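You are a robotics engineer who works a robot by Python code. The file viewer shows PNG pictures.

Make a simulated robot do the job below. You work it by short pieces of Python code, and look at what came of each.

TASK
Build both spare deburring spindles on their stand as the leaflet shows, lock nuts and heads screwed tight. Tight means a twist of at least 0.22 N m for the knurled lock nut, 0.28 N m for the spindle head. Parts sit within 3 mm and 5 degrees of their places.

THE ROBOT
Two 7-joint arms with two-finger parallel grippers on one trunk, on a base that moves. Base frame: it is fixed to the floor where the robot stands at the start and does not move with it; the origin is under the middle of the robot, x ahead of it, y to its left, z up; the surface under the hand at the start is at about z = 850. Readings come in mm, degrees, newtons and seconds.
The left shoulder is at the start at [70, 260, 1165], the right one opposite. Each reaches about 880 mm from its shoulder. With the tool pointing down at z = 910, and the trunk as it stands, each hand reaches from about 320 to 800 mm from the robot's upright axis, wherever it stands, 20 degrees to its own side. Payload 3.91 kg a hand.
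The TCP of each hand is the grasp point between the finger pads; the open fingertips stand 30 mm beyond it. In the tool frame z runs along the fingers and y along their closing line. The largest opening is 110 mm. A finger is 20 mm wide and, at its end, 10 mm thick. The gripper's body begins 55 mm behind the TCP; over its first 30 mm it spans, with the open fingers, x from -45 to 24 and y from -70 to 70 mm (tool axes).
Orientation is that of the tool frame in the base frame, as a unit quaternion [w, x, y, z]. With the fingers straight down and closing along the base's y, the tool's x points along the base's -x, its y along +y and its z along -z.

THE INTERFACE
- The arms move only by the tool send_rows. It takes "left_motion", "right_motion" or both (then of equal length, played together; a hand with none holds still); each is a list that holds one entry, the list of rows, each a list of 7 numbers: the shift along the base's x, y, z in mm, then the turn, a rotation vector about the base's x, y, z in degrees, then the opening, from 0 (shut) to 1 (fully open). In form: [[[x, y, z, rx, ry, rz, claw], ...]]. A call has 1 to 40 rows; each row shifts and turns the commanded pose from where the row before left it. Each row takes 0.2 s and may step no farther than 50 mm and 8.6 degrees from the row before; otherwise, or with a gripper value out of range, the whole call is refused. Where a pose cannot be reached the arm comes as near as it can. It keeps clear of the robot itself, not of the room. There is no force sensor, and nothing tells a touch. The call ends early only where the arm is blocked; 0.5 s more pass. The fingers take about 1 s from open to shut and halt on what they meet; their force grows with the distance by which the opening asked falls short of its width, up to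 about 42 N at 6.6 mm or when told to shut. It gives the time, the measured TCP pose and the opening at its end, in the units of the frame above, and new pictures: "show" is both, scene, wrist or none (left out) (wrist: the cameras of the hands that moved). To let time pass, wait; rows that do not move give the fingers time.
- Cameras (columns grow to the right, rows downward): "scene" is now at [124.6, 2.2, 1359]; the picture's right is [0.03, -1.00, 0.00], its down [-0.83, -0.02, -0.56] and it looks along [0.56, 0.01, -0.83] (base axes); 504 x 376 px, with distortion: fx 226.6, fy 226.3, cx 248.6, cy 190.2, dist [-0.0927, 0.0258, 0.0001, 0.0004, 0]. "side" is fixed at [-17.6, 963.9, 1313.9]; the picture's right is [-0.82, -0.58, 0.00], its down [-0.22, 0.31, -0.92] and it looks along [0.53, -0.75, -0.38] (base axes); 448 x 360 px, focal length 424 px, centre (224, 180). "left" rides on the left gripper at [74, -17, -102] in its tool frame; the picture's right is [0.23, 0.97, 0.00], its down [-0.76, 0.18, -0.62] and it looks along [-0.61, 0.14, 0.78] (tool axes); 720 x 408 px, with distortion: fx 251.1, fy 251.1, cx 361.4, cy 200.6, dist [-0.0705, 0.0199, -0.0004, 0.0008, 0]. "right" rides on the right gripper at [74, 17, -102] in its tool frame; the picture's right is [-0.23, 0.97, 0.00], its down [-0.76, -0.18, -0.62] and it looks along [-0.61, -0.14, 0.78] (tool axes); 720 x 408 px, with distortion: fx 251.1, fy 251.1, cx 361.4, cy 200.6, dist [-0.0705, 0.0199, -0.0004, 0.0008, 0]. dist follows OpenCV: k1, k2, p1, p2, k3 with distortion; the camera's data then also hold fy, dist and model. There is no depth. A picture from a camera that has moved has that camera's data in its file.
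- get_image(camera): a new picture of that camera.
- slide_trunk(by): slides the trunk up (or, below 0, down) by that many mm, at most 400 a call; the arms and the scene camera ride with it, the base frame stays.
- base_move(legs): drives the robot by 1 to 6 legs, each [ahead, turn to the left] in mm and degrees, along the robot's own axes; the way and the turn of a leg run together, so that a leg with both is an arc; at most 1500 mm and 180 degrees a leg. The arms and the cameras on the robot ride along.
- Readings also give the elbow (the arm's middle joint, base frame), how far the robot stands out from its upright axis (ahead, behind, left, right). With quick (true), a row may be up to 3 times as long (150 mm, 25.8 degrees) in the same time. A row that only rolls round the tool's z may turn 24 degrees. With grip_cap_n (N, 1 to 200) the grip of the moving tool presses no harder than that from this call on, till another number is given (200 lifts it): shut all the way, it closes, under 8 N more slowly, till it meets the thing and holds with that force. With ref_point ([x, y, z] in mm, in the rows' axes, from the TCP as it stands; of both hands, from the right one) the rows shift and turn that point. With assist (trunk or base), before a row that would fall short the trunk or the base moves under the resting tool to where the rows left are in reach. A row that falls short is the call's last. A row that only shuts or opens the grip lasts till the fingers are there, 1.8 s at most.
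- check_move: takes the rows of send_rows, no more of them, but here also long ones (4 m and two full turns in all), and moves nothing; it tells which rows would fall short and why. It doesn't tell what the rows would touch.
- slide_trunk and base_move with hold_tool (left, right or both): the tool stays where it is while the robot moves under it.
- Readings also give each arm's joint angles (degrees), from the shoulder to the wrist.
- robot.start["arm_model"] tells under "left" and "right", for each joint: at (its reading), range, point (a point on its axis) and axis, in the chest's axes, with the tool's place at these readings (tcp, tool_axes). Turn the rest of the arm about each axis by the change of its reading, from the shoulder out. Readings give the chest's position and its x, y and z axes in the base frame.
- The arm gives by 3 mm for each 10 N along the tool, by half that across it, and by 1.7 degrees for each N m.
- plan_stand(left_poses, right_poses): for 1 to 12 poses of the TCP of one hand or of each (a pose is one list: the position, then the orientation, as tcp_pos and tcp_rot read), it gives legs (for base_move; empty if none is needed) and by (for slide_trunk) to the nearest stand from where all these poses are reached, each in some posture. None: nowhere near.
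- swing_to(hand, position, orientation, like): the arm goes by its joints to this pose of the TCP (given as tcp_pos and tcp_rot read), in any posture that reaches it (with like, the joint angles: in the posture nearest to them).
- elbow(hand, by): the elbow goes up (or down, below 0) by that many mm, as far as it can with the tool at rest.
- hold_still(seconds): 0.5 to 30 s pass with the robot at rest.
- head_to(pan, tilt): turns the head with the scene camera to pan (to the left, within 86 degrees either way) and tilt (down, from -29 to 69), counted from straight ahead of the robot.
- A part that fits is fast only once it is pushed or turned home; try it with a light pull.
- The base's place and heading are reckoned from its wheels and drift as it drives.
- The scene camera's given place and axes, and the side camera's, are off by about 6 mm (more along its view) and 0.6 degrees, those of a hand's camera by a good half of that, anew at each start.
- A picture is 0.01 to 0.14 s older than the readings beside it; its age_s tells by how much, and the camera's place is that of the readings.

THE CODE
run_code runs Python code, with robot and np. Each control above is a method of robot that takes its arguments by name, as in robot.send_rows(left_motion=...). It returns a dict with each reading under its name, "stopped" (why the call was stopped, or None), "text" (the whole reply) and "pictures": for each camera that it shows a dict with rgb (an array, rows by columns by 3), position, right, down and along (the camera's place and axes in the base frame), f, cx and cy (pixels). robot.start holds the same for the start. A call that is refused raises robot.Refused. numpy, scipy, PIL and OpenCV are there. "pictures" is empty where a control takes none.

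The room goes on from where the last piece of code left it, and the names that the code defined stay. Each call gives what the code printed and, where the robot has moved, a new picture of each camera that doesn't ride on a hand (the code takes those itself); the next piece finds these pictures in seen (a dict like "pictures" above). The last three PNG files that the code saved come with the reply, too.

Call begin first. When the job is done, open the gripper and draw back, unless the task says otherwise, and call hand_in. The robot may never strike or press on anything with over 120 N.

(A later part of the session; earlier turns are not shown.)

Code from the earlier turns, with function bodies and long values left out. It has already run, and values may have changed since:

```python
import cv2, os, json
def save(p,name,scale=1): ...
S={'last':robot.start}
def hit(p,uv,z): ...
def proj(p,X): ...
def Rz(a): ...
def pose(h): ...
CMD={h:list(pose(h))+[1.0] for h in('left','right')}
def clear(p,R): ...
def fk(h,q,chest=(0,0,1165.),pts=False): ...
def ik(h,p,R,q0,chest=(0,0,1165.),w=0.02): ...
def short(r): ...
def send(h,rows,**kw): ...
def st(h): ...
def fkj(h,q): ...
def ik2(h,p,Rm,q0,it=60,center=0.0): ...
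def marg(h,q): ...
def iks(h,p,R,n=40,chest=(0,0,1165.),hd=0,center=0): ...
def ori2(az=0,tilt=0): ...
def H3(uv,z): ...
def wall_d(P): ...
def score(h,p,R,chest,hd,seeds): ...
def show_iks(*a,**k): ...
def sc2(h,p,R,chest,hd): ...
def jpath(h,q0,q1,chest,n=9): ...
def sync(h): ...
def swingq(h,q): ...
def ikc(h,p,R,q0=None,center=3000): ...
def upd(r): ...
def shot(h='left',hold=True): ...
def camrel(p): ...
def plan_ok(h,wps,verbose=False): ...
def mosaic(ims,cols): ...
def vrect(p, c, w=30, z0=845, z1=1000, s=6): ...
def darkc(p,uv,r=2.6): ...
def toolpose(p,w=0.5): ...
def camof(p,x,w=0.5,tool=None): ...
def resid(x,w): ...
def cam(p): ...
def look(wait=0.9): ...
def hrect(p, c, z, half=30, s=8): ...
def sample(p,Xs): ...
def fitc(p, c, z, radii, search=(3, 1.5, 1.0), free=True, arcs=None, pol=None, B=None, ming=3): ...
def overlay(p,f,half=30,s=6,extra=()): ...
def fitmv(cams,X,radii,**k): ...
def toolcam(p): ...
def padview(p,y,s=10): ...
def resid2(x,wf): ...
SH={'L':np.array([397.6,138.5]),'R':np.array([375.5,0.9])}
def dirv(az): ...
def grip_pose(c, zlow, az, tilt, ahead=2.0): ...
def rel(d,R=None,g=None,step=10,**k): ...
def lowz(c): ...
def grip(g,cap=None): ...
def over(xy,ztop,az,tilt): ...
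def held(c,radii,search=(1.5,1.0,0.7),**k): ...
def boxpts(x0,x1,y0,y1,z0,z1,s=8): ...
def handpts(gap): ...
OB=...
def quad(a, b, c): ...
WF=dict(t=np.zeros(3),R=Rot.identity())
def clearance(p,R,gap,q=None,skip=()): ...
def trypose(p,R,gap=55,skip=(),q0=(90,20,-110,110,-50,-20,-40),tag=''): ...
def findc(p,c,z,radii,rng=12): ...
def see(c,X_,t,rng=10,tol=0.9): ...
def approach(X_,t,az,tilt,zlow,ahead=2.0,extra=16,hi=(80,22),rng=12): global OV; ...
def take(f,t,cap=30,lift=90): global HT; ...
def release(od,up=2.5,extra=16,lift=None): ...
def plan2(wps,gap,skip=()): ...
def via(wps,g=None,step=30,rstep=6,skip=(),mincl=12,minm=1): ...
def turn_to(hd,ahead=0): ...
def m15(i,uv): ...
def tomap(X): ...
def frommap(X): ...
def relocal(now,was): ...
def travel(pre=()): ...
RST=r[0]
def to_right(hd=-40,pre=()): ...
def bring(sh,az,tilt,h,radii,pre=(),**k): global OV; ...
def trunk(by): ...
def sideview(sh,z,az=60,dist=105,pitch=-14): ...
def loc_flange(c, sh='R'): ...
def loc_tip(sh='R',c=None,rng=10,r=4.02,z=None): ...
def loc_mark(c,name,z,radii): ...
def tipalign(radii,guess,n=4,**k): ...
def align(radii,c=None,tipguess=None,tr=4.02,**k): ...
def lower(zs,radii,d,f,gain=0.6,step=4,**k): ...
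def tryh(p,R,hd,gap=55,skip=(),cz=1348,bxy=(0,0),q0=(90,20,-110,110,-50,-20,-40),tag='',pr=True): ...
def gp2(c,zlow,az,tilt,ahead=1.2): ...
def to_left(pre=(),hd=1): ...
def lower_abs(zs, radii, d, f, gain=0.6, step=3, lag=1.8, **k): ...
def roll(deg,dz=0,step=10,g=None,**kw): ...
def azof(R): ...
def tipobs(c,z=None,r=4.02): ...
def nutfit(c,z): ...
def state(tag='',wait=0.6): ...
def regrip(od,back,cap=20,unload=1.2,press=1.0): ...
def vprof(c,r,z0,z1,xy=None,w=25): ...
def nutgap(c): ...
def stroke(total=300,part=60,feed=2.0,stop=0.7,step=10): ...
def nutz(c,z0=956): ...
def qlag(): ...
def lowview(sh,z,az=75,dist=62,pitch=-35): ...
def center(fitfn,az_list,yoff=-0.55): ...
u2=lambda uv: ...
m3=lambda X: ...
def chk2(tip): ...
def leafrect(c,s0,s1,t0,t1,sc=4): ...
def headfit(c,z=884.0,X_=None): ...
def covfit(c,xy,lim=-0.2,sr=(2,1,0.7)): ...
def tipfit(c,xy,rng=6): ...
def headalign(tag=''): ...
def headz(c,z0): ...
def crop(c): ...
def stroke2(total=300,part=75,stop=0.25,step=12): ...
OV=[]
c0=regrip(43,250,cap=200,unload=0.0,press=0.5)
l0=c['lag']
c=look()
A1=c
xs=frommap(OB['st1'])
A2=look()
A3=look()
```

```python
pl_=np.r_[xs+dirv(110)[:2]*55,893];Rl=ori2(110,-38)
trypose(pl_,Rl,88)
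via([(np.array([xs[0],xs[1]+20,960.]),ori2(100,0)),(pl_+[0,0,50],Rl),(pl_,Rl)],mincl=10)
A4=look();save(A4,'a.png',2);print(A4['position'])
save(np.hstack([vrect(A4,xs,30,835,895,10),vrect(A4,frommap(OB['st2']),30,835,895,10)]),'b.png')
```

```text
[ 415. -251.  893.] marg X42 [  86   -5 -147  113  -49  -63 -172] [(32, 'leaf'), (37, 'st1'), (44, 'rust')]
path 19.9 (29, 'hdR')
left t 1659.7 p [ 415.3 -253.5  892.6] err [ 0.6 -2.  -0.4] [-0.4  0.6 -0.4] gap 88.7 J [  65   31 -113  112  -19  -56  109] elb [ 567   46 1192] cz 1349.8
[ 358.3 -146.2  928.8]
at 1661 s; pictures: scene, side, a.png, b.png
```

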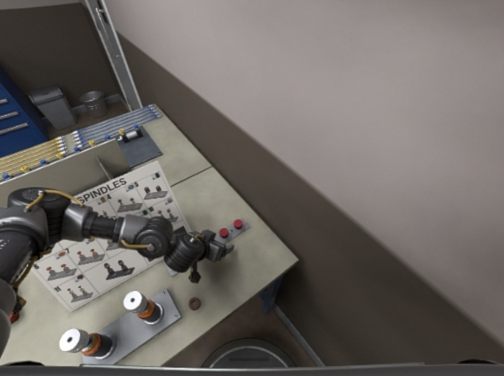

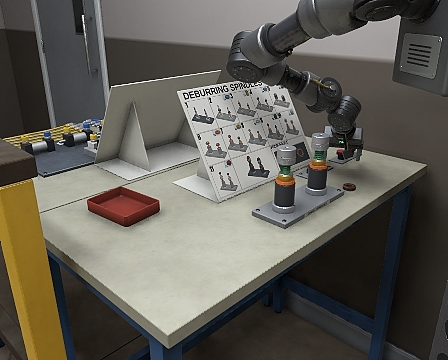

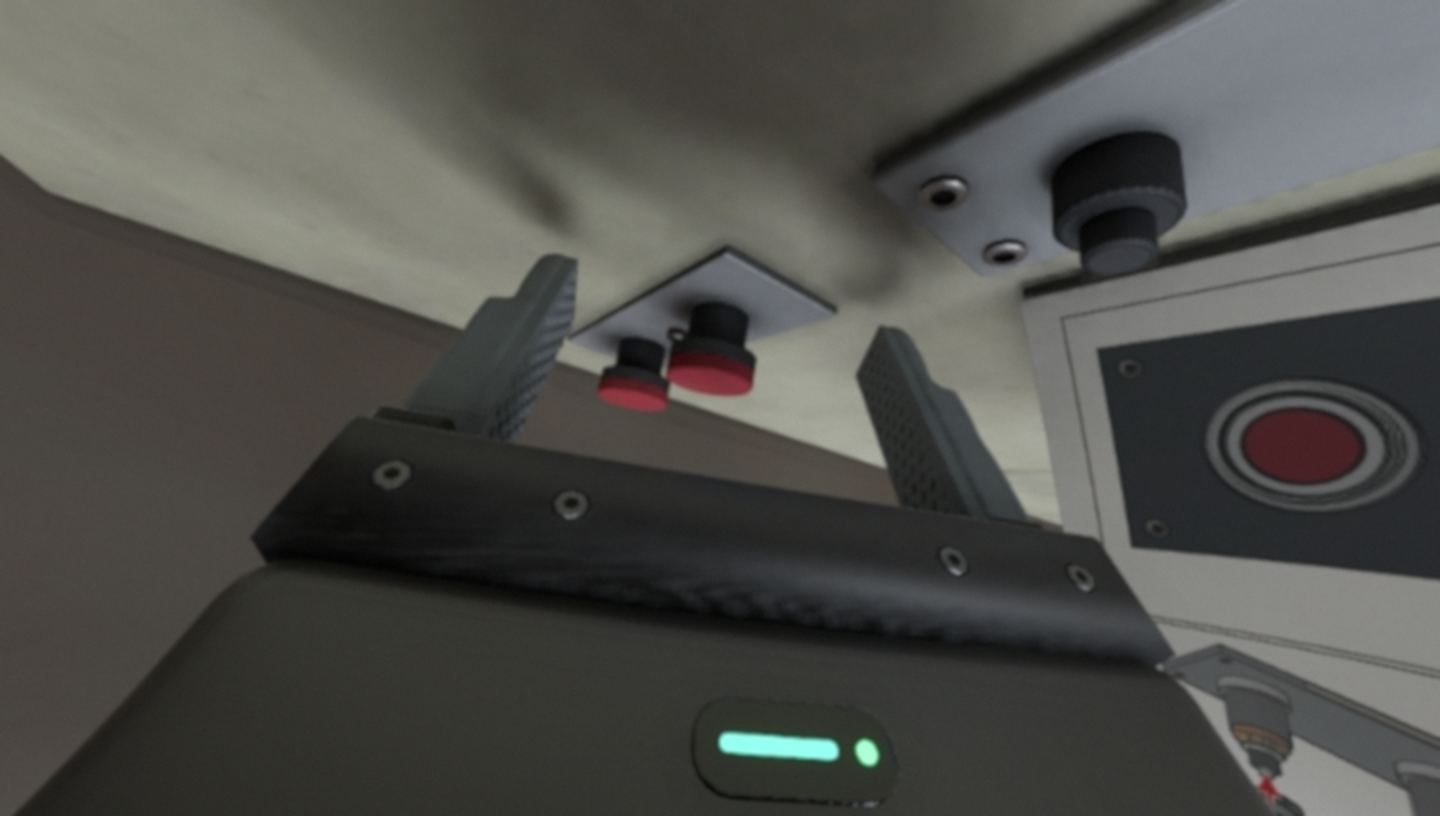

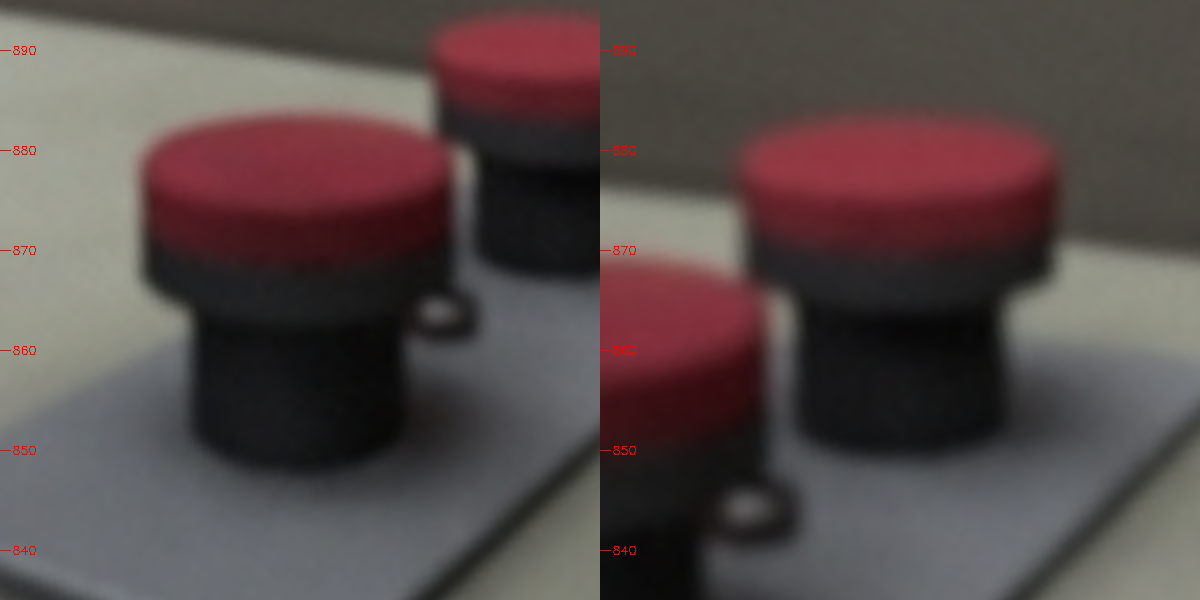

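```python
via([(pl_+[0,0,50],Rl),(np.array([xs[0],xs[1]+10,960.]),ori2(80,0))],mincl=10,g=50/110)
PR=[(-1,0.7,0.7)]
Xs,rs,e,fs=fitmv([A1,A2,A3],[xs[0],xs[1],877.7],[15.8],search=(1.5,0.9),pol=PR);print(Xs,rs,e,[(f_['r'],f_['n']) for f_ in fs])
def stonefit(c,X_,z=877.7,sr=(1.5,0.9)):
    # top edge: use the far half (the near half blends into the red side), plus the red/dark seam on the near half
    o=c['position'];u=(o[:2]-X_[:2])/np.linalg.norm(o[:2]-X_[:2])
    f=fitc(c,X_,z,[15.9],search=sr,free=False,pol=PR,arcs=[lambda U:U[:2]@u<0.1])
    g=fitc(c,f['c'],z-5,[16.0],search=sr,free=False,pol=[(-1,0.5,0.5)],arcs=[lambda U:U[:2]@u>0.1])
    OV.append(overlay(c,f,extra=[(hit(c,proj(c,g['c'])[0],z),16*(o[2]-z)/(o[2]-z+5))]))
    f['c2']=g['c'];f['m']=np.r_[(f['c'][:2]+g['c'][:2])/2,z];f['h']=c['R'].inv().apply(f['m']-c['T'])
    print('   stone',f['c'],f['n'],'seam',g['c'][:2],g['n'],'in tool',np.round(f['h'],2).tolist(),'gap',c['gap'],'T-cmd',c['T']-CMD['left'][0]);return f
OV=[]
c=look();f=stonefit(c,Xs,sr=(3,1.5,0.9))
rel(np.r_[f['m'][:2],920]-c['T'],step=10,quiet=True);c=look();f=stonefit(c,f['m'])
rel(np.r_[f['m'][:2]+dirv(80)[:2]*0.6,899.7]-c['T'],step=6,quiet=True);c=look();f=stonefit(c,f['m'])
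print('tilt',c['R'].apply([0,0,1])[:2]*57.3)
save(np.hstack(OV),'b.png');save(c,'a.png',2)
```

```text
path 21.4 (41, 'leaf')
left t 1663.3 p [ 432.9 -296.2  961.7] err [-0.6 -3.1  1.7] [-0.1  1.   0.2] gap 50.8 J [  86   10 -110   87  -69   -2  111] elb [ 530  -92 1315] cz 1349.5
[ 433.1 -301.9  879. ] [16.1] [0.3372008733921915, 0.2182222428646266, 0.2655348225998654] [(array([16.5]), 39), (array([15.9]), 40), (array([15.9]), 47)]
   stone [ 433.  -303.3  877.7] 38 seam [ 433.1 -303.2] 33 in tool [-8.1, 1.74, 83.91] gap 50.8 T-cmd [ 0.4 -1.9  1.6]
   stone [ 432.9 -303.5  877.7] 33 seam [ 433.1 -303.3] 34 in tool [0.01, 1.11, 42.02] gap 50.8 T-cmd [-0.  -1.8  1.3]
   stone [ 433.  -303.2  877.7] 32 seam [ 433.1 -303.2] 33 in tool [-0.41, 0.5, 21.91] gap 50.8 T-cmd [-0.2 -1.7  1.3]
tilt [-0.9 -0. ]
at 1668 s; pictures: scene, side, b.png, a.png
```

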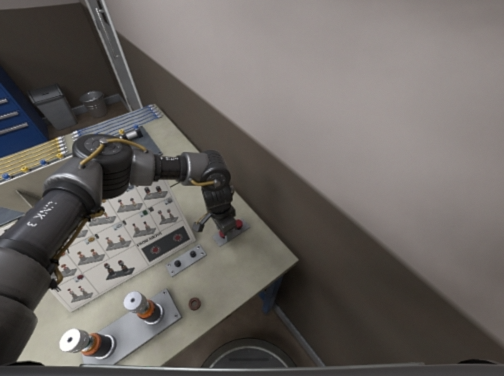

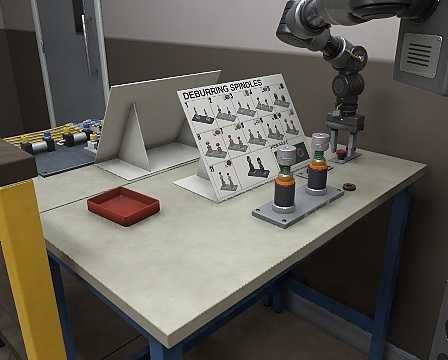

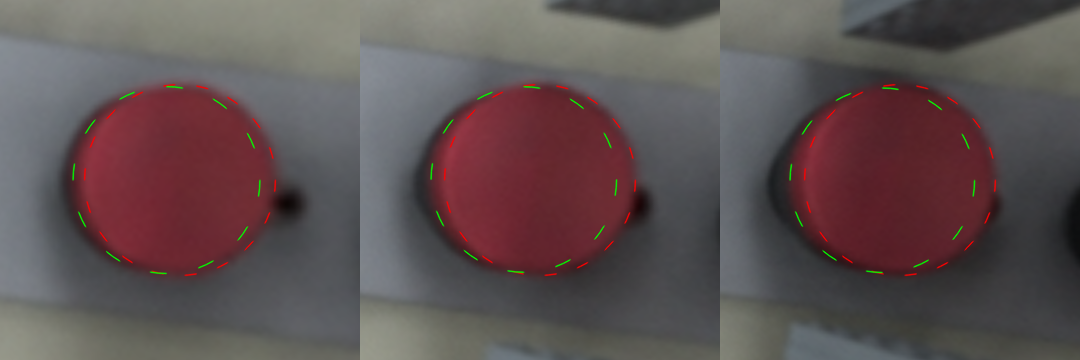

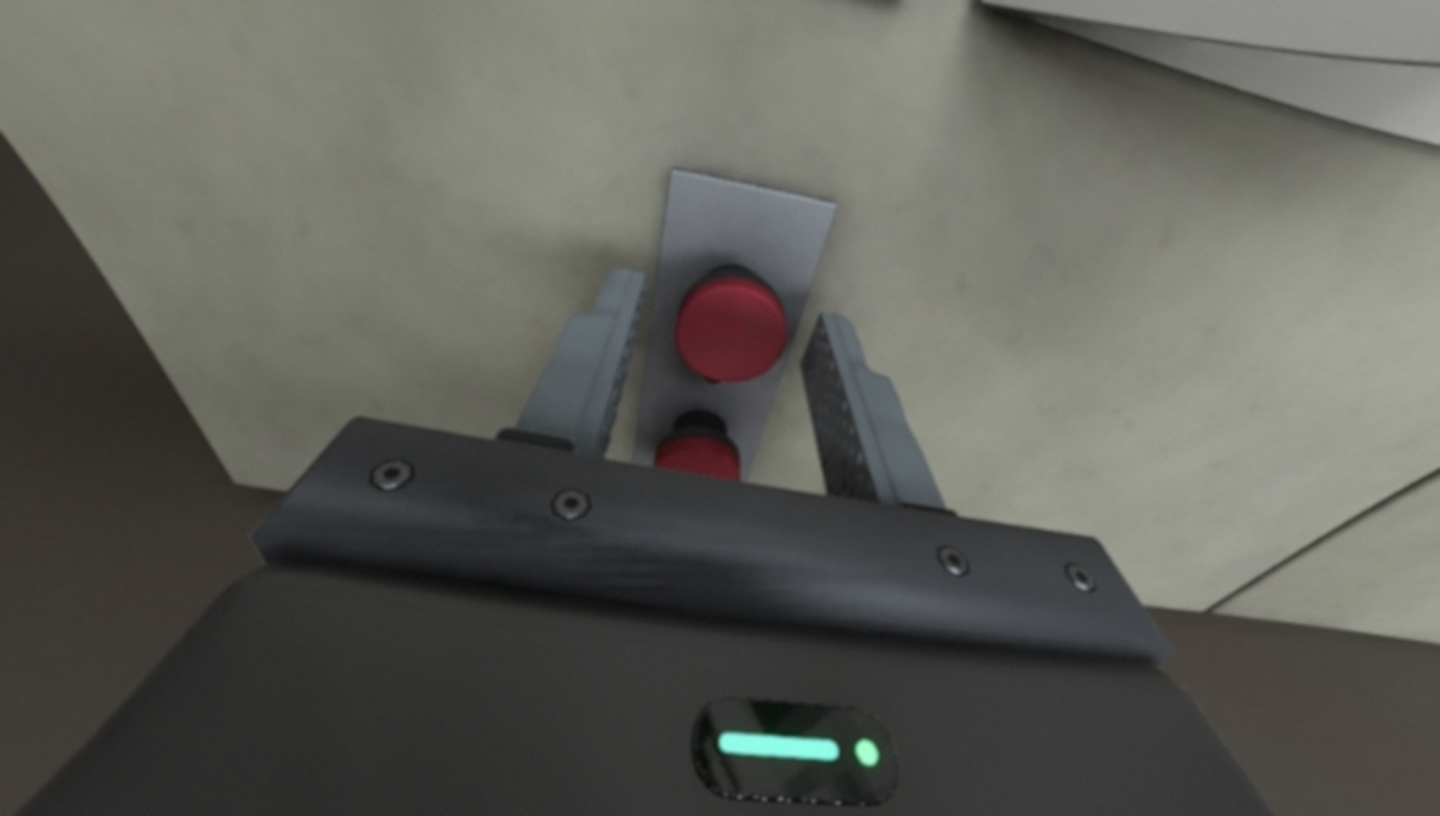

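```python
rel([1.0,-0.2,0],quiet=True);grip(37/110);grip(0,30);c=look(0.5);f=stonefit(c,f['m']);HT=f['h'].copy();RH=c['R']
rel([0,0,6],step=2,quiet=True);c=look(0.5);f=stonefit(c,c['T']+c['R'].apply(HT),(c['T']+c['R'].apply(HT))[2])
assert abs(c['gap']-31)<2.5
rel([0,0,20],step=4,quiet=True);rel([0,0,40],step=15,quiet=True);c=look();Xp=c['T']+c['R'].apply(HT);f=stonefit(c,Xp,Xp[2])
OB['st1'][3]=868
save(np.hstack(OV[-3:]),'b.png');save(c,'a.png',2)
```

```text
gap 36.4
gap 30.7
   stone [ 432.6 -304.1  877.7] 23 seam [ 432.9 -303.5] 28 in tool [-0.57, -0.33, 22.5] gap 30.7 T-cmd [-0.6 -2.   1.8]
   stone [ 432.8 -303.6  883.8] 29 seam [ 433.1 -303. ] 30 in tool [-0.55, -0.32, 22.5] gap 30.7 T-cmd [-0.4 -1.6  2. ]
   stone [ 433.1 -303.9  941.5] 18 seam [ 432.8 -303.9] 28 in tool [-0.18, -0.12, 22.5] gap 30.7 T-cmd [-0.7 -2.5 -0.3]
at 1676 s; pictures: scene, side, b.png, a.png
```

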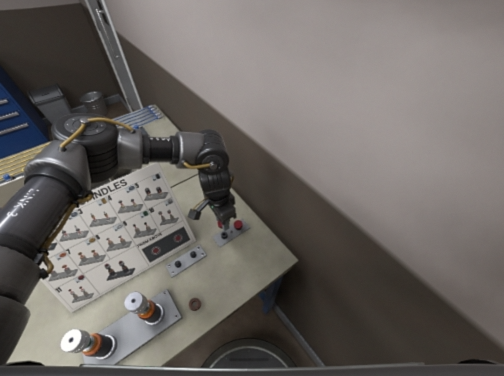

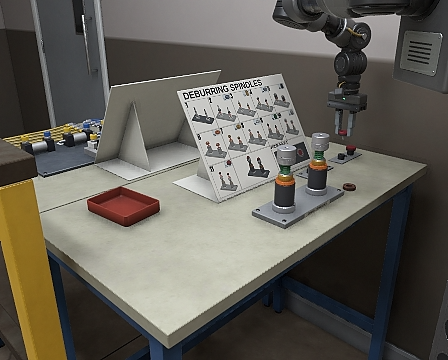

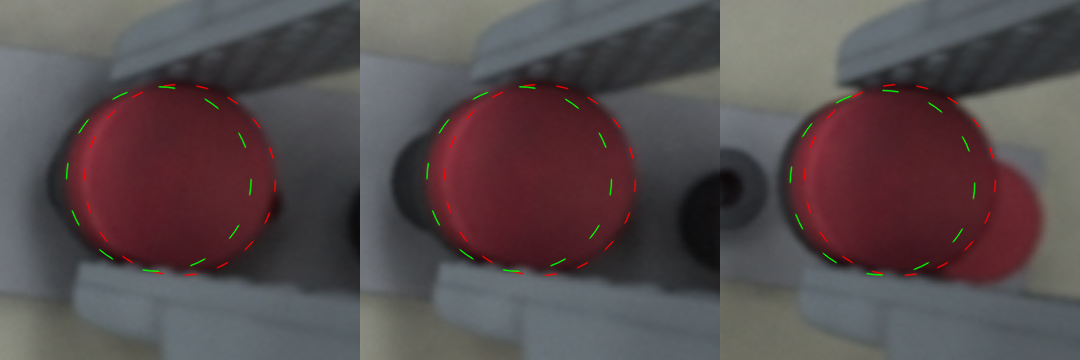

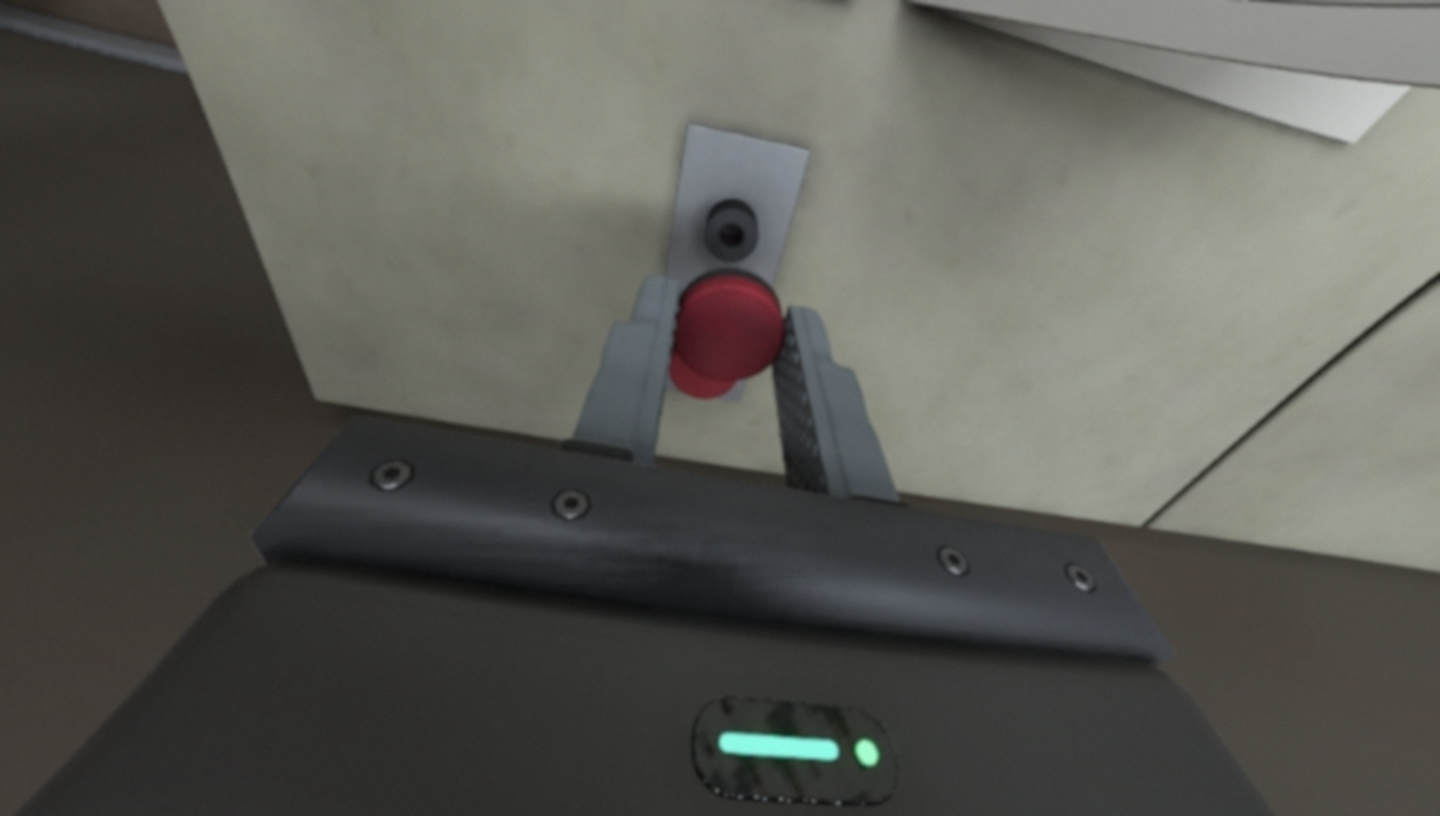

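```python
HT=np.array([-0.55,-0.35,22.3])
via([(np.array([CMD['left'][0][0],CMD['left'][0][1],1040.]),ori2(80,0)),(np.array([380,-225,1115.]),ori2(45,0))])
turn_to(1.0);CMD['left'][0]=pose('left')[0].copy();WF['R']=Rz(-0.35);WF['t']=np.zeros(3)
xy=frommap(SH['L'])
via([(np.array([*(xy-dirv(60)[:2]*32),1110.]),ori2(60,0)),(np.array([*(xy-dirv(60)[:2]*32),1085.]),ori2(60,0))],step=20)
c=look();save(c,'a.png',2)
sd=robot.get_image(camera='side')['pictures']['side'];save(cv2.resize(sd['rgb'][100:180,255:335],None,fx=10,fy=10,interpolation=cv2.INTER_CUBIC),'b.png')
```

```text
path 19.5 (89, 'st2')
left t 1678.7 p [ 378.7 -227.1 1114.9] err [-1.3 -2.1 -0.1] [0.7 0.7 0.2] gap 30.7 J [ 108   14 -108  119  -70   10  103] elb [ 536  -66 1454] cz 1349.1
base [ -3.5  -0.8 -44.5] -> [ 3.5 -3.   0.4] None [] [495.0, 284.0, 397.0, 324.0]
left t 1682.7 p [ 430.3  104.8 1115.2] err [-3.1 -4.1  0.2] [0.  0.8 0.1] gap 30.7 J [ 108   14 -108  119  -70   10  103] elb [ 426  329 1460] cz 1351.3
path 13.8 (38, 'hdL')
left t 1684.6 p [ 379.1  113.6 1085.2] err [-1.6  0.4  0.2] [0.4 1.  0. ] gap 30.7 J [ 105   14 -110  129  -68    2   82] elb [ 433  325 1441] cz 1351.8
at 1685 s; pictures: scene, side, a.png, b.png
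```

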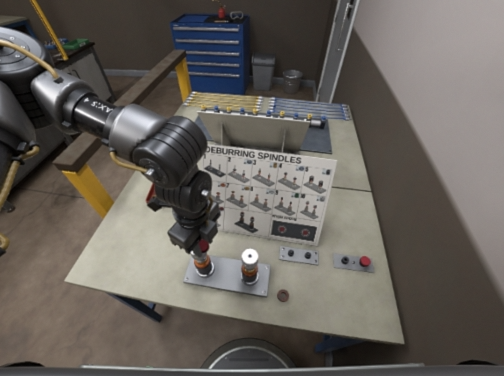

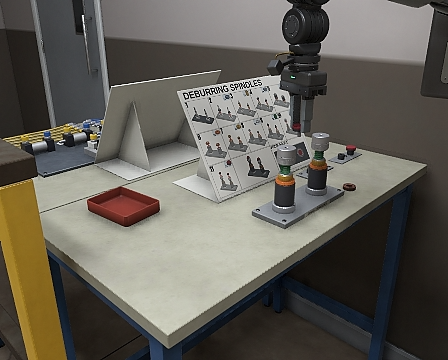

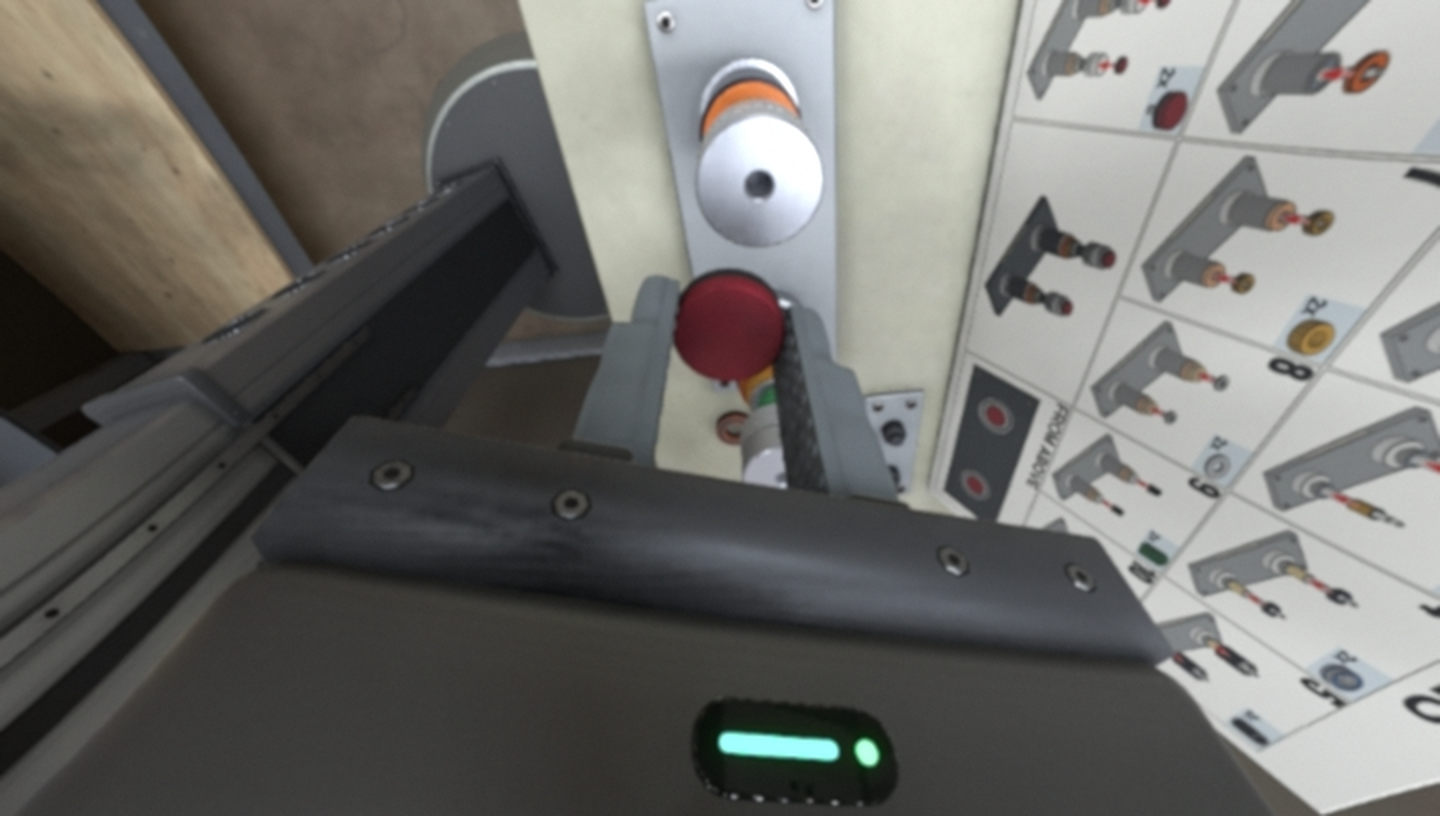

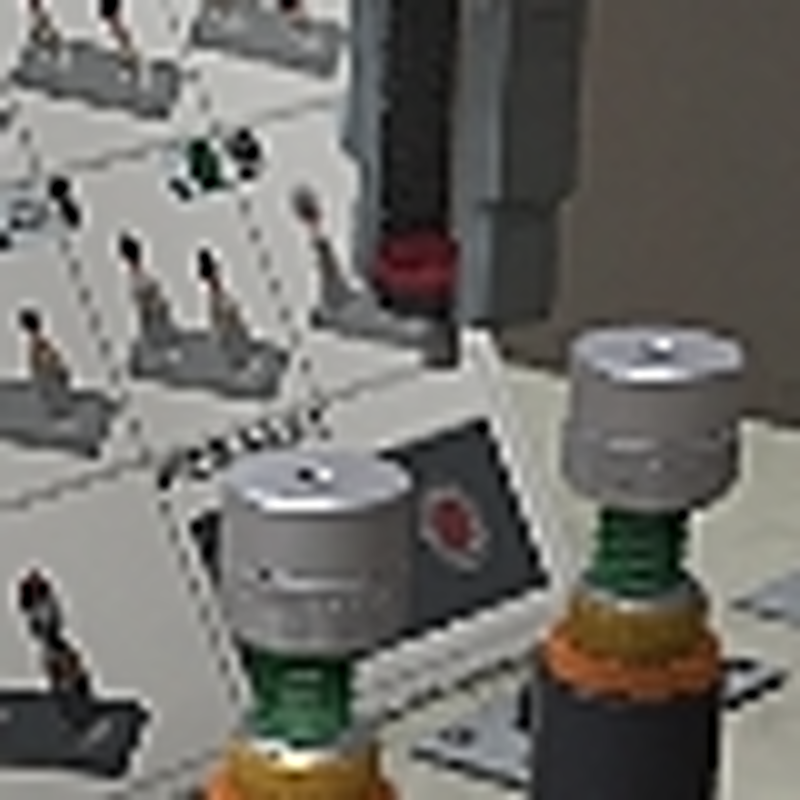

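```python
def square(n=1):
    for i in range(n):
        c=look();e=(c['R']*ori2(azof(c['R']),0).inv()).as_rotvec(degrees=True)
        bias=Rz(azof(c['R'])).apply([0.35,0,0]);e2=e-bias;print('tilt',e[:2],'less bias',e2[:2])
        if np.linalg.norm(e2[:2])>0.3:
            Rk=CMD['left'][1];send('left',[[0,0,0,-e2[0],-e2[1],0,CMD['left'][2]]]);CMD['left'][1]=Rk
    c=look();print('tilt now',(c['R']*ori2(azof(c['R']),0).inv()).as_rotvec(degrees=True)[:2]);return c
B1=c;ZH=1015.7
c=square();OV=[]
f1=headfit(c,ZH,xy);B2=c
rel([*(dirv(60)[:2]*8),-14],quiet=True);c=look();f2=headfit(c,ZH,f1['c']);B3=c
HP=HT+np.array([0,0,24.])
def stalign(tag='',guess=None):
    c=look();hb=c['T']+c['R'].apply(HP);o=c['position'];u=(o[:2]-hb[:2])/np.linalg.norm(o[:2]-hb[:2]);t=np.array([-u[1],u[0]])
    g=hb if guess is None else guess
    fh=fitc(c,g,ZH,[20.5],search=(2,1.0,0.7),free=False,pol=[-1],arcs=[lambda U:U[:2]@u>0.1]);d=fh['c'][:2]-hb[:2];OV.append(overlay(c,fh))
    Xp=c['T']+c['R'].apply(HT);sm=fitc(c,Xp,Xp[2]-5,[16.0],search=(1.2,0.8),free=False,pol=[(-1,0.5,0.5)],arcs=[lambda U:U[:2]@u>0.1]);e=(sm['c']-Xp)[:2]
    print(tag,'az %.0f'%azof(c['R']),'pin',hb,'head',fh['c'][:2],fh['n'],'d',np.round(d,2).tolist(),'depth %.2f lat %.2f'%(d@u,d@t),'| seam off %.2f %.2f'%(e@u,e@t),sm['n'],'T-cmd',c['T']-CMD['left'][0],'gap',c['gap'])
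    return dict(d=d,u=u,t=t,c=c,hb=hb,n=fh['n'],slip=e@u)
hb=c['T']+c['R'].apply(HP);rel(np.r_[f2['c'][:2],ZH+4.5]-hb,step=8,quiet=True)
a1=stalign();roll(-90,step=15);a2=stalign()
save(mosaic(OV,4),'b.png');save(a2['c'],'a.png',2)
```

```text
tilt [0.3 1. ] less bias [0.2 0.7]
tilt now [ 0.3 -0. ]
   head [ 396.2  139.3 1015.7] d [ 9.7 40.6] n 105 in tool [29.34, 2.18, 69.08] gap 30.7
   head [ 396.3  138.9 1015.7] d [ 8.7 40.2] n 106 in tool [22.08, 1.55, 56.57] gap 30.7
 az 60 pin [ 396.2  139.2 1018.5] head [395.8 139.8] 11 d [-0.36, 0.66] depth 0.54 lat 0.53 | seam off 0.41 -0.21 29 T-cmd [-0.9  0.4 -0.5] gap 30.7
 az -30 pin [ 397.1  140.5 1019.1] head [396.3 140.5] 21 d [-0.78, -0.05] depth -0.74 lat -0.27 | seam off 0.34 -0.29 28 T-cmd [-0.5  1.   0.1] gap 30.7
at 1694 s; pictures: scene, side, b.png, a.png
```

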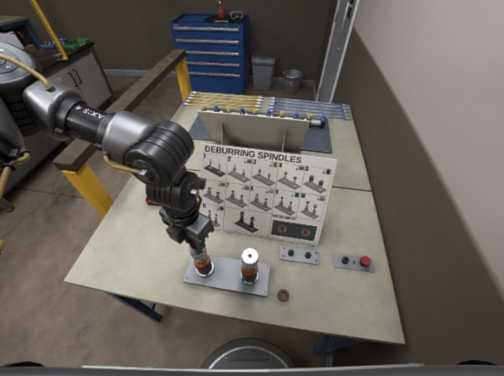

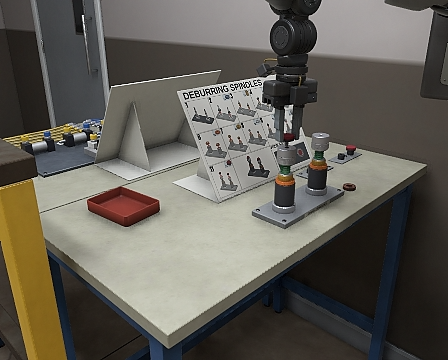

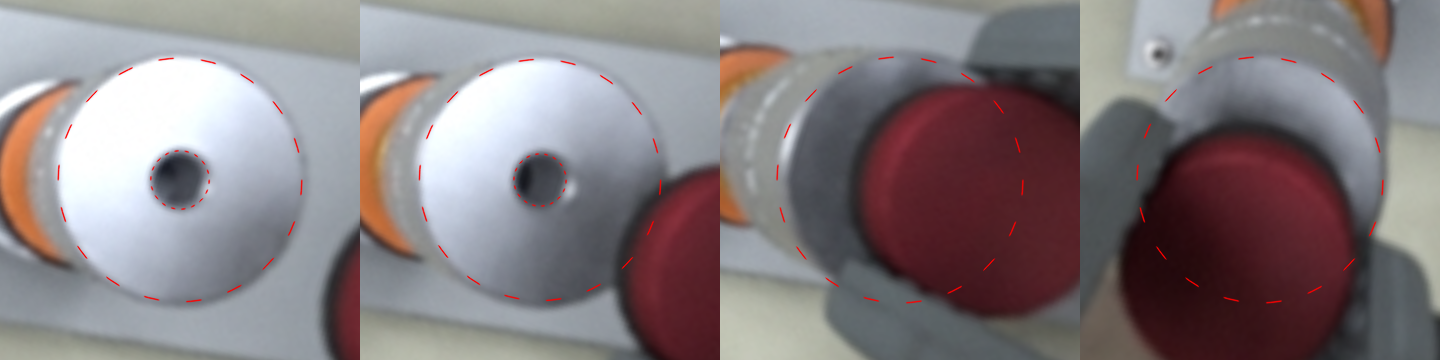

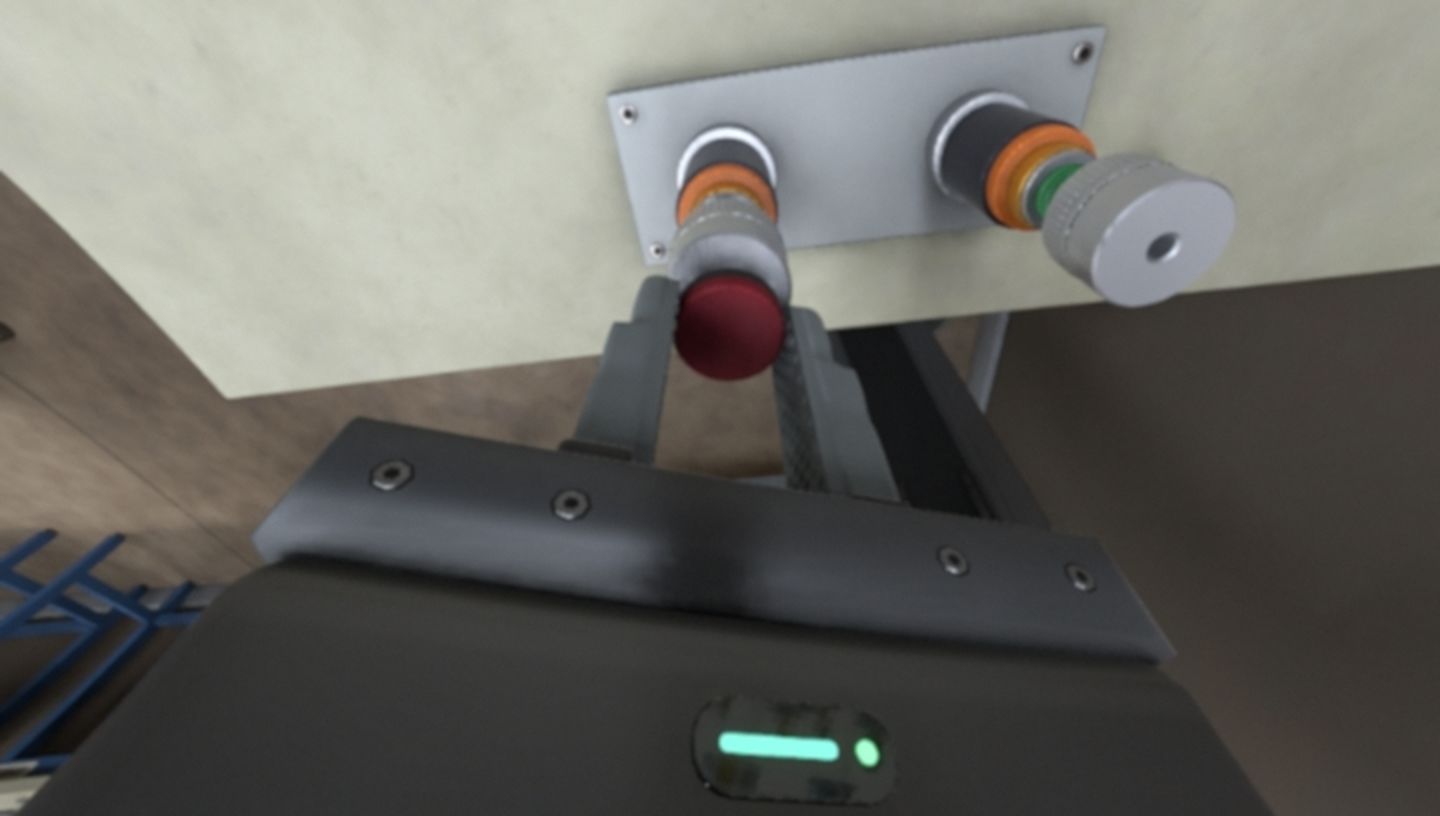

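```python
OV=[]
fc=covfit(a2['c'],a2['hb'],lim=0.0);print('cover',fc['c'],fc['n'],fc['c'][:2]+[0.35,-0.75]-a2['hb'][:2])
rel([-0.6,0.1,-2.5],step=2.5,quiet=True);a=stalign()
for i in range(6):
    dd=0.4*a['d'] if (np.linalg.norm(a['d'])>0.6 and a['n']>15) else np.zeros(2)
    rel([*dd,-2.5],step=2.5,quiet=True);a=stalign()
    lag=(a['c']['T']-CMD['left'][0])[2]
    if lag>1.6 or abs(a['slip']-0.35)>0.6: print('stop',lag);break
save(mosaic(OV,4),'b.png')
```

```text
cover [396.9 140.8 934.2] 32 [ 0.2 -0.5]
 az -30 pin [ 396.1  140.8 1016.2] head [396.2 140.6] 19 d [0.11, -0.14] depth 0.14 lat -0.10 | seam off 0.36 -0.29 29 T-cmd [-0.9  1.2 -0.3] gap 30.7
 az -30 pin [ 395.1  139.7 1015. ] head [395.2 139.3] 18 d [0.08, -0.43] depth 0.20 lat -0.39 | seam off 0.29 -0.27 29 T-cmd [-1.9  0.1  0.9] gap 30.7
 az -30 pin [ 395.6  140.7 1012. ] head [395.9 140.4] 18 d [0.23, -0.29] depth 0.30 lat -0.22 | seam off 0.38 -0.24 28 T-cmd [-1.2  0.9  0.4] gap 30.7
 az -30 pin [ 395.2  140.4 1008.7] head [395.8 140. ] 18 d [0.59, -0.46] depth 0.69 lat -0.28 | seam off 0.39 -0.19 29 T-cmd [-1.7  0.7 -0.3] gap 30.7
 az -30 pin [ 395.5  140.5 1008.4] head [395.4 140. ] 22 d [-0.09, -0.47] depth 0.04 lat -0.48 | seam off 0.40 -0.15 28 T-cmd [-1.6  0.9  1.8] gap 30.7
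stop 1.84675555593617
at 1701 s; pictures: scene, side, b.png
```

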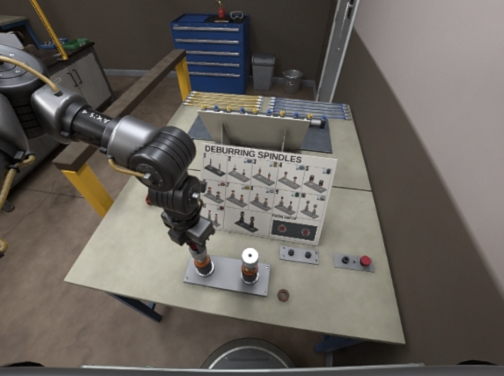

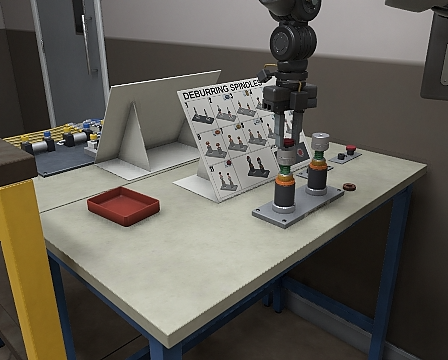

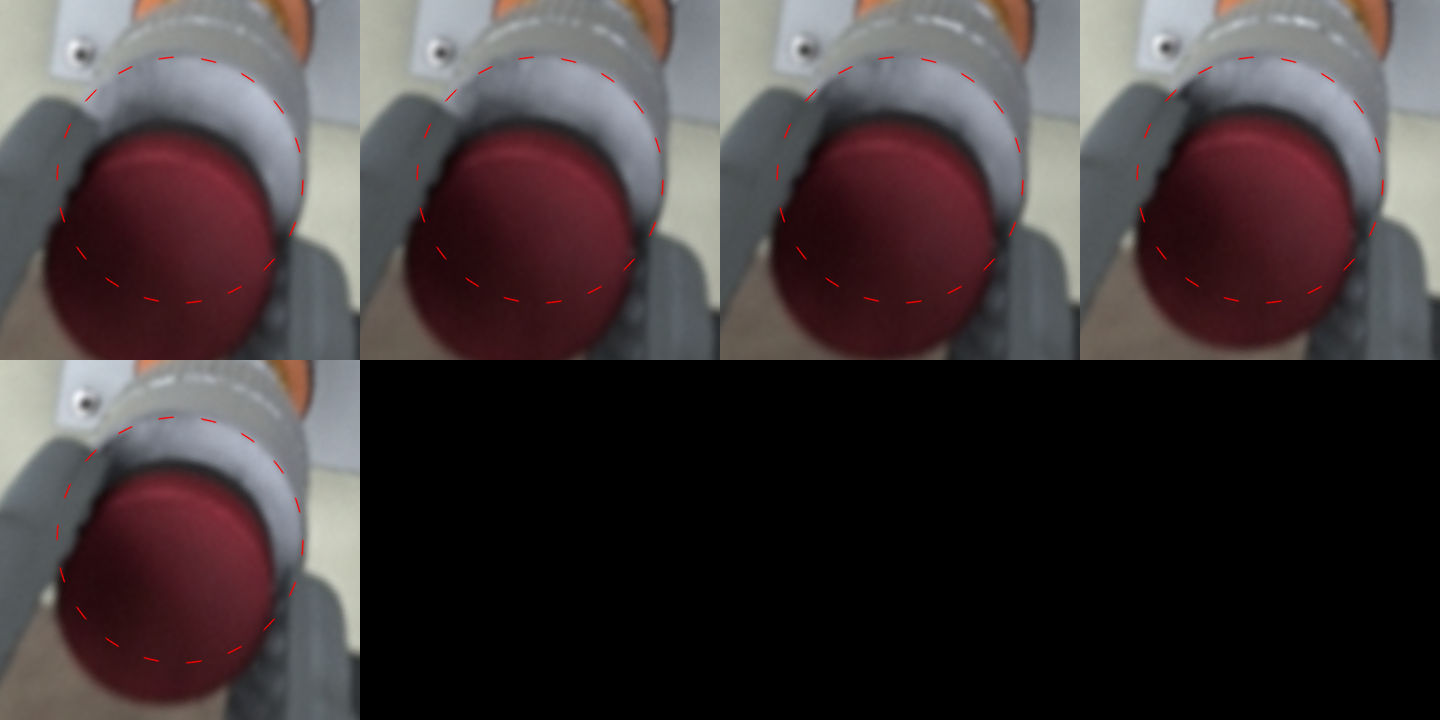

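```python
OV=[]
grip(0,200)
for i in range(5):
    rel([0,0,-2.0],step=2,quiet=True);a=stalign()
    lag=(a['c']['T']-CMD['left'][0])[2];print('    force ~%.0f N, underside above head %.1f'%(lag*3.33,a['hb'][2]+14-ZH))
    if lag>9 or abs(a['slip']-0.35)>0.9: print('stop',lag);break
save(mosaic(OV,3),'b.png')
```

```text
gap 30.9
 az -30 pin [ 395.6  140.7 1005. ] head [395.9 140.3] 19 d [0.34, -0.35] depth 0.42 lat -0.25 | seam off 0.39 -0.13 26 T-cmd [-1.5  1.3  0.5] gap 30.9
    force ~2 N, underside above head 3.3
 az -30 pin [ 395.7  140.  1002.8] head [396.4 139.9] 19 d [0.67, -0.14] depth 0.68 lat 0.04 | seam off 0.40 -0.13 26 T-cmd [-1.3  0.7  0.3] gap 30.9
    force ~1 N, underside above head 1.1
 az -30 pin [ 395.5  140.5 1001.5] head [396.2 140.3] 17 d [0.74, -0.25] depth 0.78 lat -0.05 | seam off 0.36 0.01 26 T-cmd [-1.6  1.2  1. ] gap 30.9
    force ~3 N, underside above head -0.2
 az -30 pin [ 395.4  140.5 1001.5] head [396.2 140.3] 19 d [0.74, -0.21] depth 0.77 lat 0.00 | seam off 0.44 0.05 24 T-cmd [-1.5  1.1  3. ] gap 30.9
    force ~10 N, underside above head -0.2
 az -30 pin [ 395.5  140.5 1001.5] head [396.1 140.3] 19 d [0.69, -0.16] depth 0.71 lat 0.03 | seam off 0.36 -0.14 27 T-cmd [-1.5  1.1  5. ] gap 30.9
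    force ~17 N, underside above head -0.2
at 1709 s; pictures: scene, side, b.png
```

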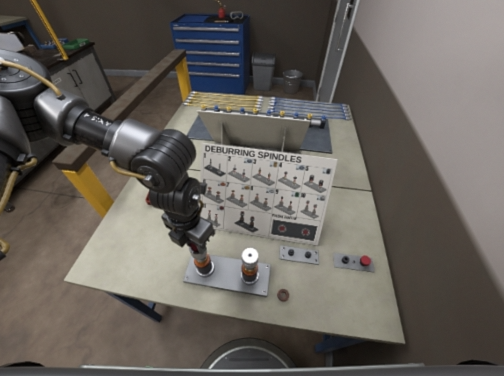

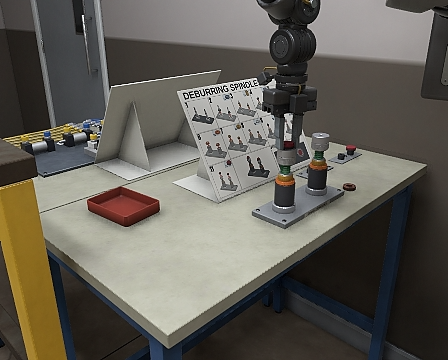

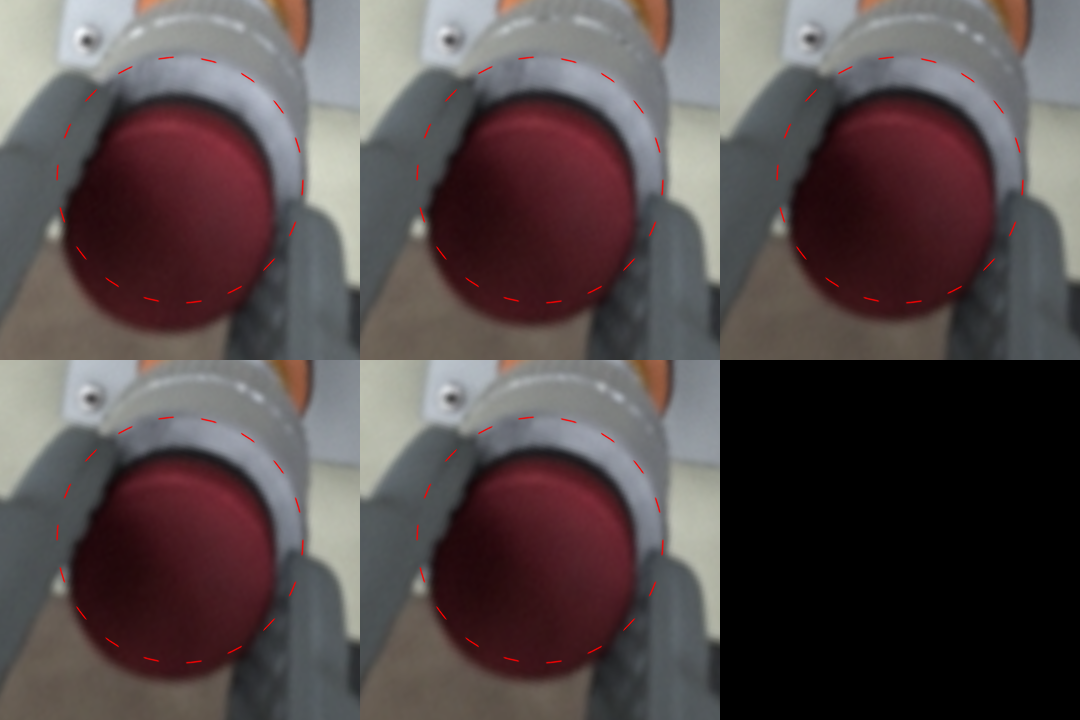

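```python
OV=[]
rel([0,0,4.5],step=2.5,quiet=True);a=stalign('unloaded')
for i in range(2):
    rel([0,0,1.3],quiet=True);a=stalign('pull');print('    lag %.1f, underside above head %.1f'%((a['c']['T']-CMD['left'][0])[2],a['hb'][2]+14-ZH))
save(mosaic(OV,3),'b.png')
```

```text
unloaded az -30 pin [ 395.9  140.3 1000.9] head [396.9 140.3] 19 d [1.01, 0.01] depth 0.97 lat 0.29 | seam off 0.40 -0.05 26 T-cmd [-1.5  0.9 -0.1] gap 30.9
pull az -30 pin [ 396.   139.9 1002.1] head [396.7 139.7] 21 d [0.69, -0.1] depth 0.69 lat 0.09 | seam off 0.38 -0.04 26 T-cmd [-1.4  0.4 -0.2] gap 30.9
    lag -0.2, underside above head 0.4
pull az -30 pin [ 395.8  140.3 1004.1] head [396.2 140.2] 22 d [0.39, -0.16] depth 0.42 lat -0.04 | seam off 0.39 -0.24 26 T-cmd [-1.5  0.9  0.4] gap 30.9
    lag 0.4, underside above head 2.4
at 1713 s; pictures: scene, side, b.png
```

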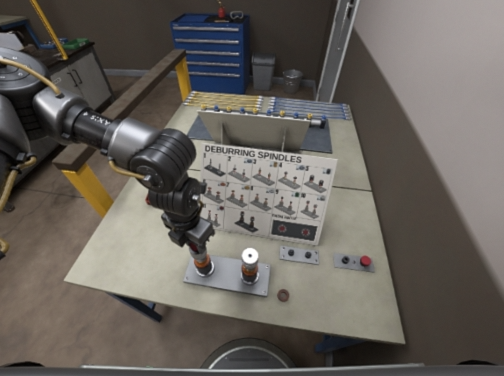

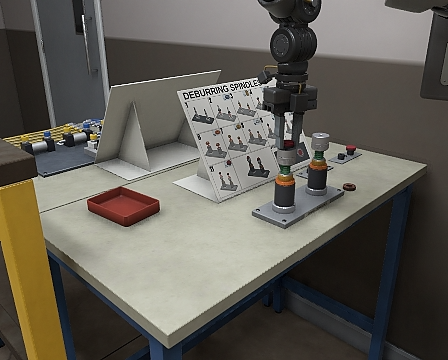

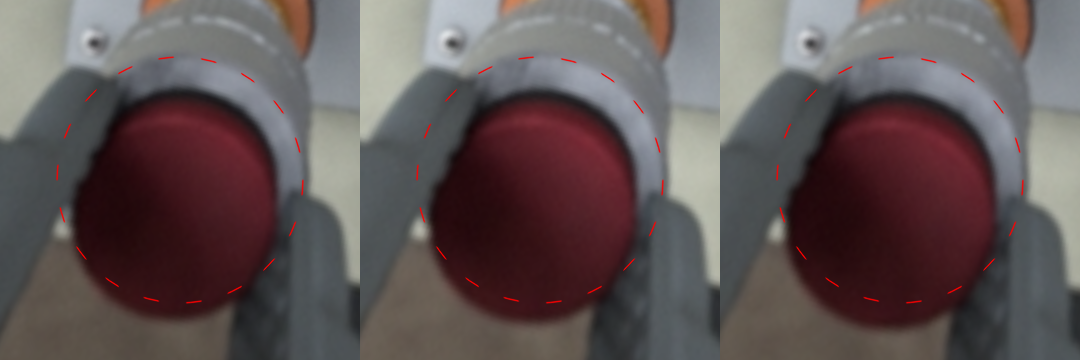

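```python
OV=[]
def rep(a): print('    lag %.1f, underside above head %.1f'%((a['c']['T']-CMD['left'][0])[2],a['hb'][2]+14-ZH))
rel([0,0,-7.5],step=2.5,quiet=True);a=stalign('press');rep(a)
for i in range(2):
    rel([0,0,-2.7],step=2,quiet=True);a=stalign('press');rep(a)
    if abs(a['slip']-0.38)>0.6: break
lag=(a['c']['T']-CMD['left'][0])[2]
rel([0,0,lag-3],step=2.5,quiet=True);a=stalign('light');rep(a);c=state('before turn')
for i in range(3):
    roll(-30,step=10);c=state('turn')
a=stalign('turned');rep(a)
rel([0,0,3],step=2.5,quiet=True);a=stalign('unloaded');rep(a)
rel([0,0,2.2],step=2.5,quiet=True);a=stalign('pull');rep(a)
save(mosaic(OV,4),'b.png')
```

```text
press az -30 pin [ 395.4  140.7 1001.4] head [395.8 140.6] 20 d [0.46, -0.13] depth 0.48 lat 0.00 | seam off 0.31 -0.09 27 T-cmd [-1.8  1.4  5.3] gap 30.9
    lag 5.3, underside above head -0.3
press az -30 pin [ 395.4  140.7 1001.4] head [395.8 140.6] 20 d [0.43, -0.1] depth 0.45 lat 0.02 | seam off 0.41 -0.11 29 T-cmd [-1.9  1.4  8. ] gap 30.9
    lag 8.0, underside above head -0.3
press az -30 pin [ 395.6  140.5 1001.5] head [396.  140.2] 18 d [0.31, -0.3] depth 0.38 lat -0.21 | seam off 0.41 -0.10 27 T-cmd [-1.6  1.2 10.8] gap 30.9
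    lag 10.8, underside above head -0.2
light az -30 pin [ 395.6  140.5 1001.5] head [395.8 140. ] 17 d [0.18, -0.47] depth 0.30 lat -0.41 | seam off 0.38 -0.16 28 T-cmd [-1.7  1.1  3.1] gap 30.9
    lag 3.1, underside above head -0.2
before turn az -30 J7 -14 lag 0.24 tilt [0.01, -0.36] T [ 395.6  139.9 1047.8] T-cmd [-1.7  1.1  3.1] gap 30.9
turn az -60 J7 -45 lag 0.12 tilt [0.1, 0.05] T [ 396.4  140.9 1047.2] T-cmd [-0.9  2.1  2.4] gap 30.9
turn az -90 J7 -75 lag 0.29 tilt [-0.15, -0.0] T [ 396.2  140.5 1048. ] T-cmd [-1.1  1.7  3.2] gap 30.9
turn az -120 J7 -104 lag 0.49 tilt [-0.02, -0.03] T [ 397.   140.  1047.7] T-cmd [-0.3  1.2  2.9] gap 30.9
turned az -120 pin [ 397.6  140.3 1001.4] head [396.4 139.8] 5 d [-1.2, -0.47] depth 0.77 lat -1.04 | seam off 0.47 -0.05 25 T-cmd [-0.3  1.2  2.9] gap 30.9
    lag 2.9, underside above head -0.3
unloaded az -120 pin [ 398.   140.4 1001.3] head [396.7 139.8] 4 d [-1.28, -0.63] depth 0.95 lat -1.06 | seam off 0.48 -0.12 28 T-cmd [ 0.1  1.5 -0.2] gap 30.9
    lag -0.2, underside above head -0.4
pull az -120 pin [ 397.5  140.  1003. ] head [397.3 141.9] 6 d [-0.17, 1.88] depth -1.76 lat -0.68 | seam off 0.48 -0.09 22 T-cmd [-0.4  1.1 -0.7] gap 30.9
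    lag -0.7, underside above head 1.3
at 1729 s; pictures: scene, side, b.png
```

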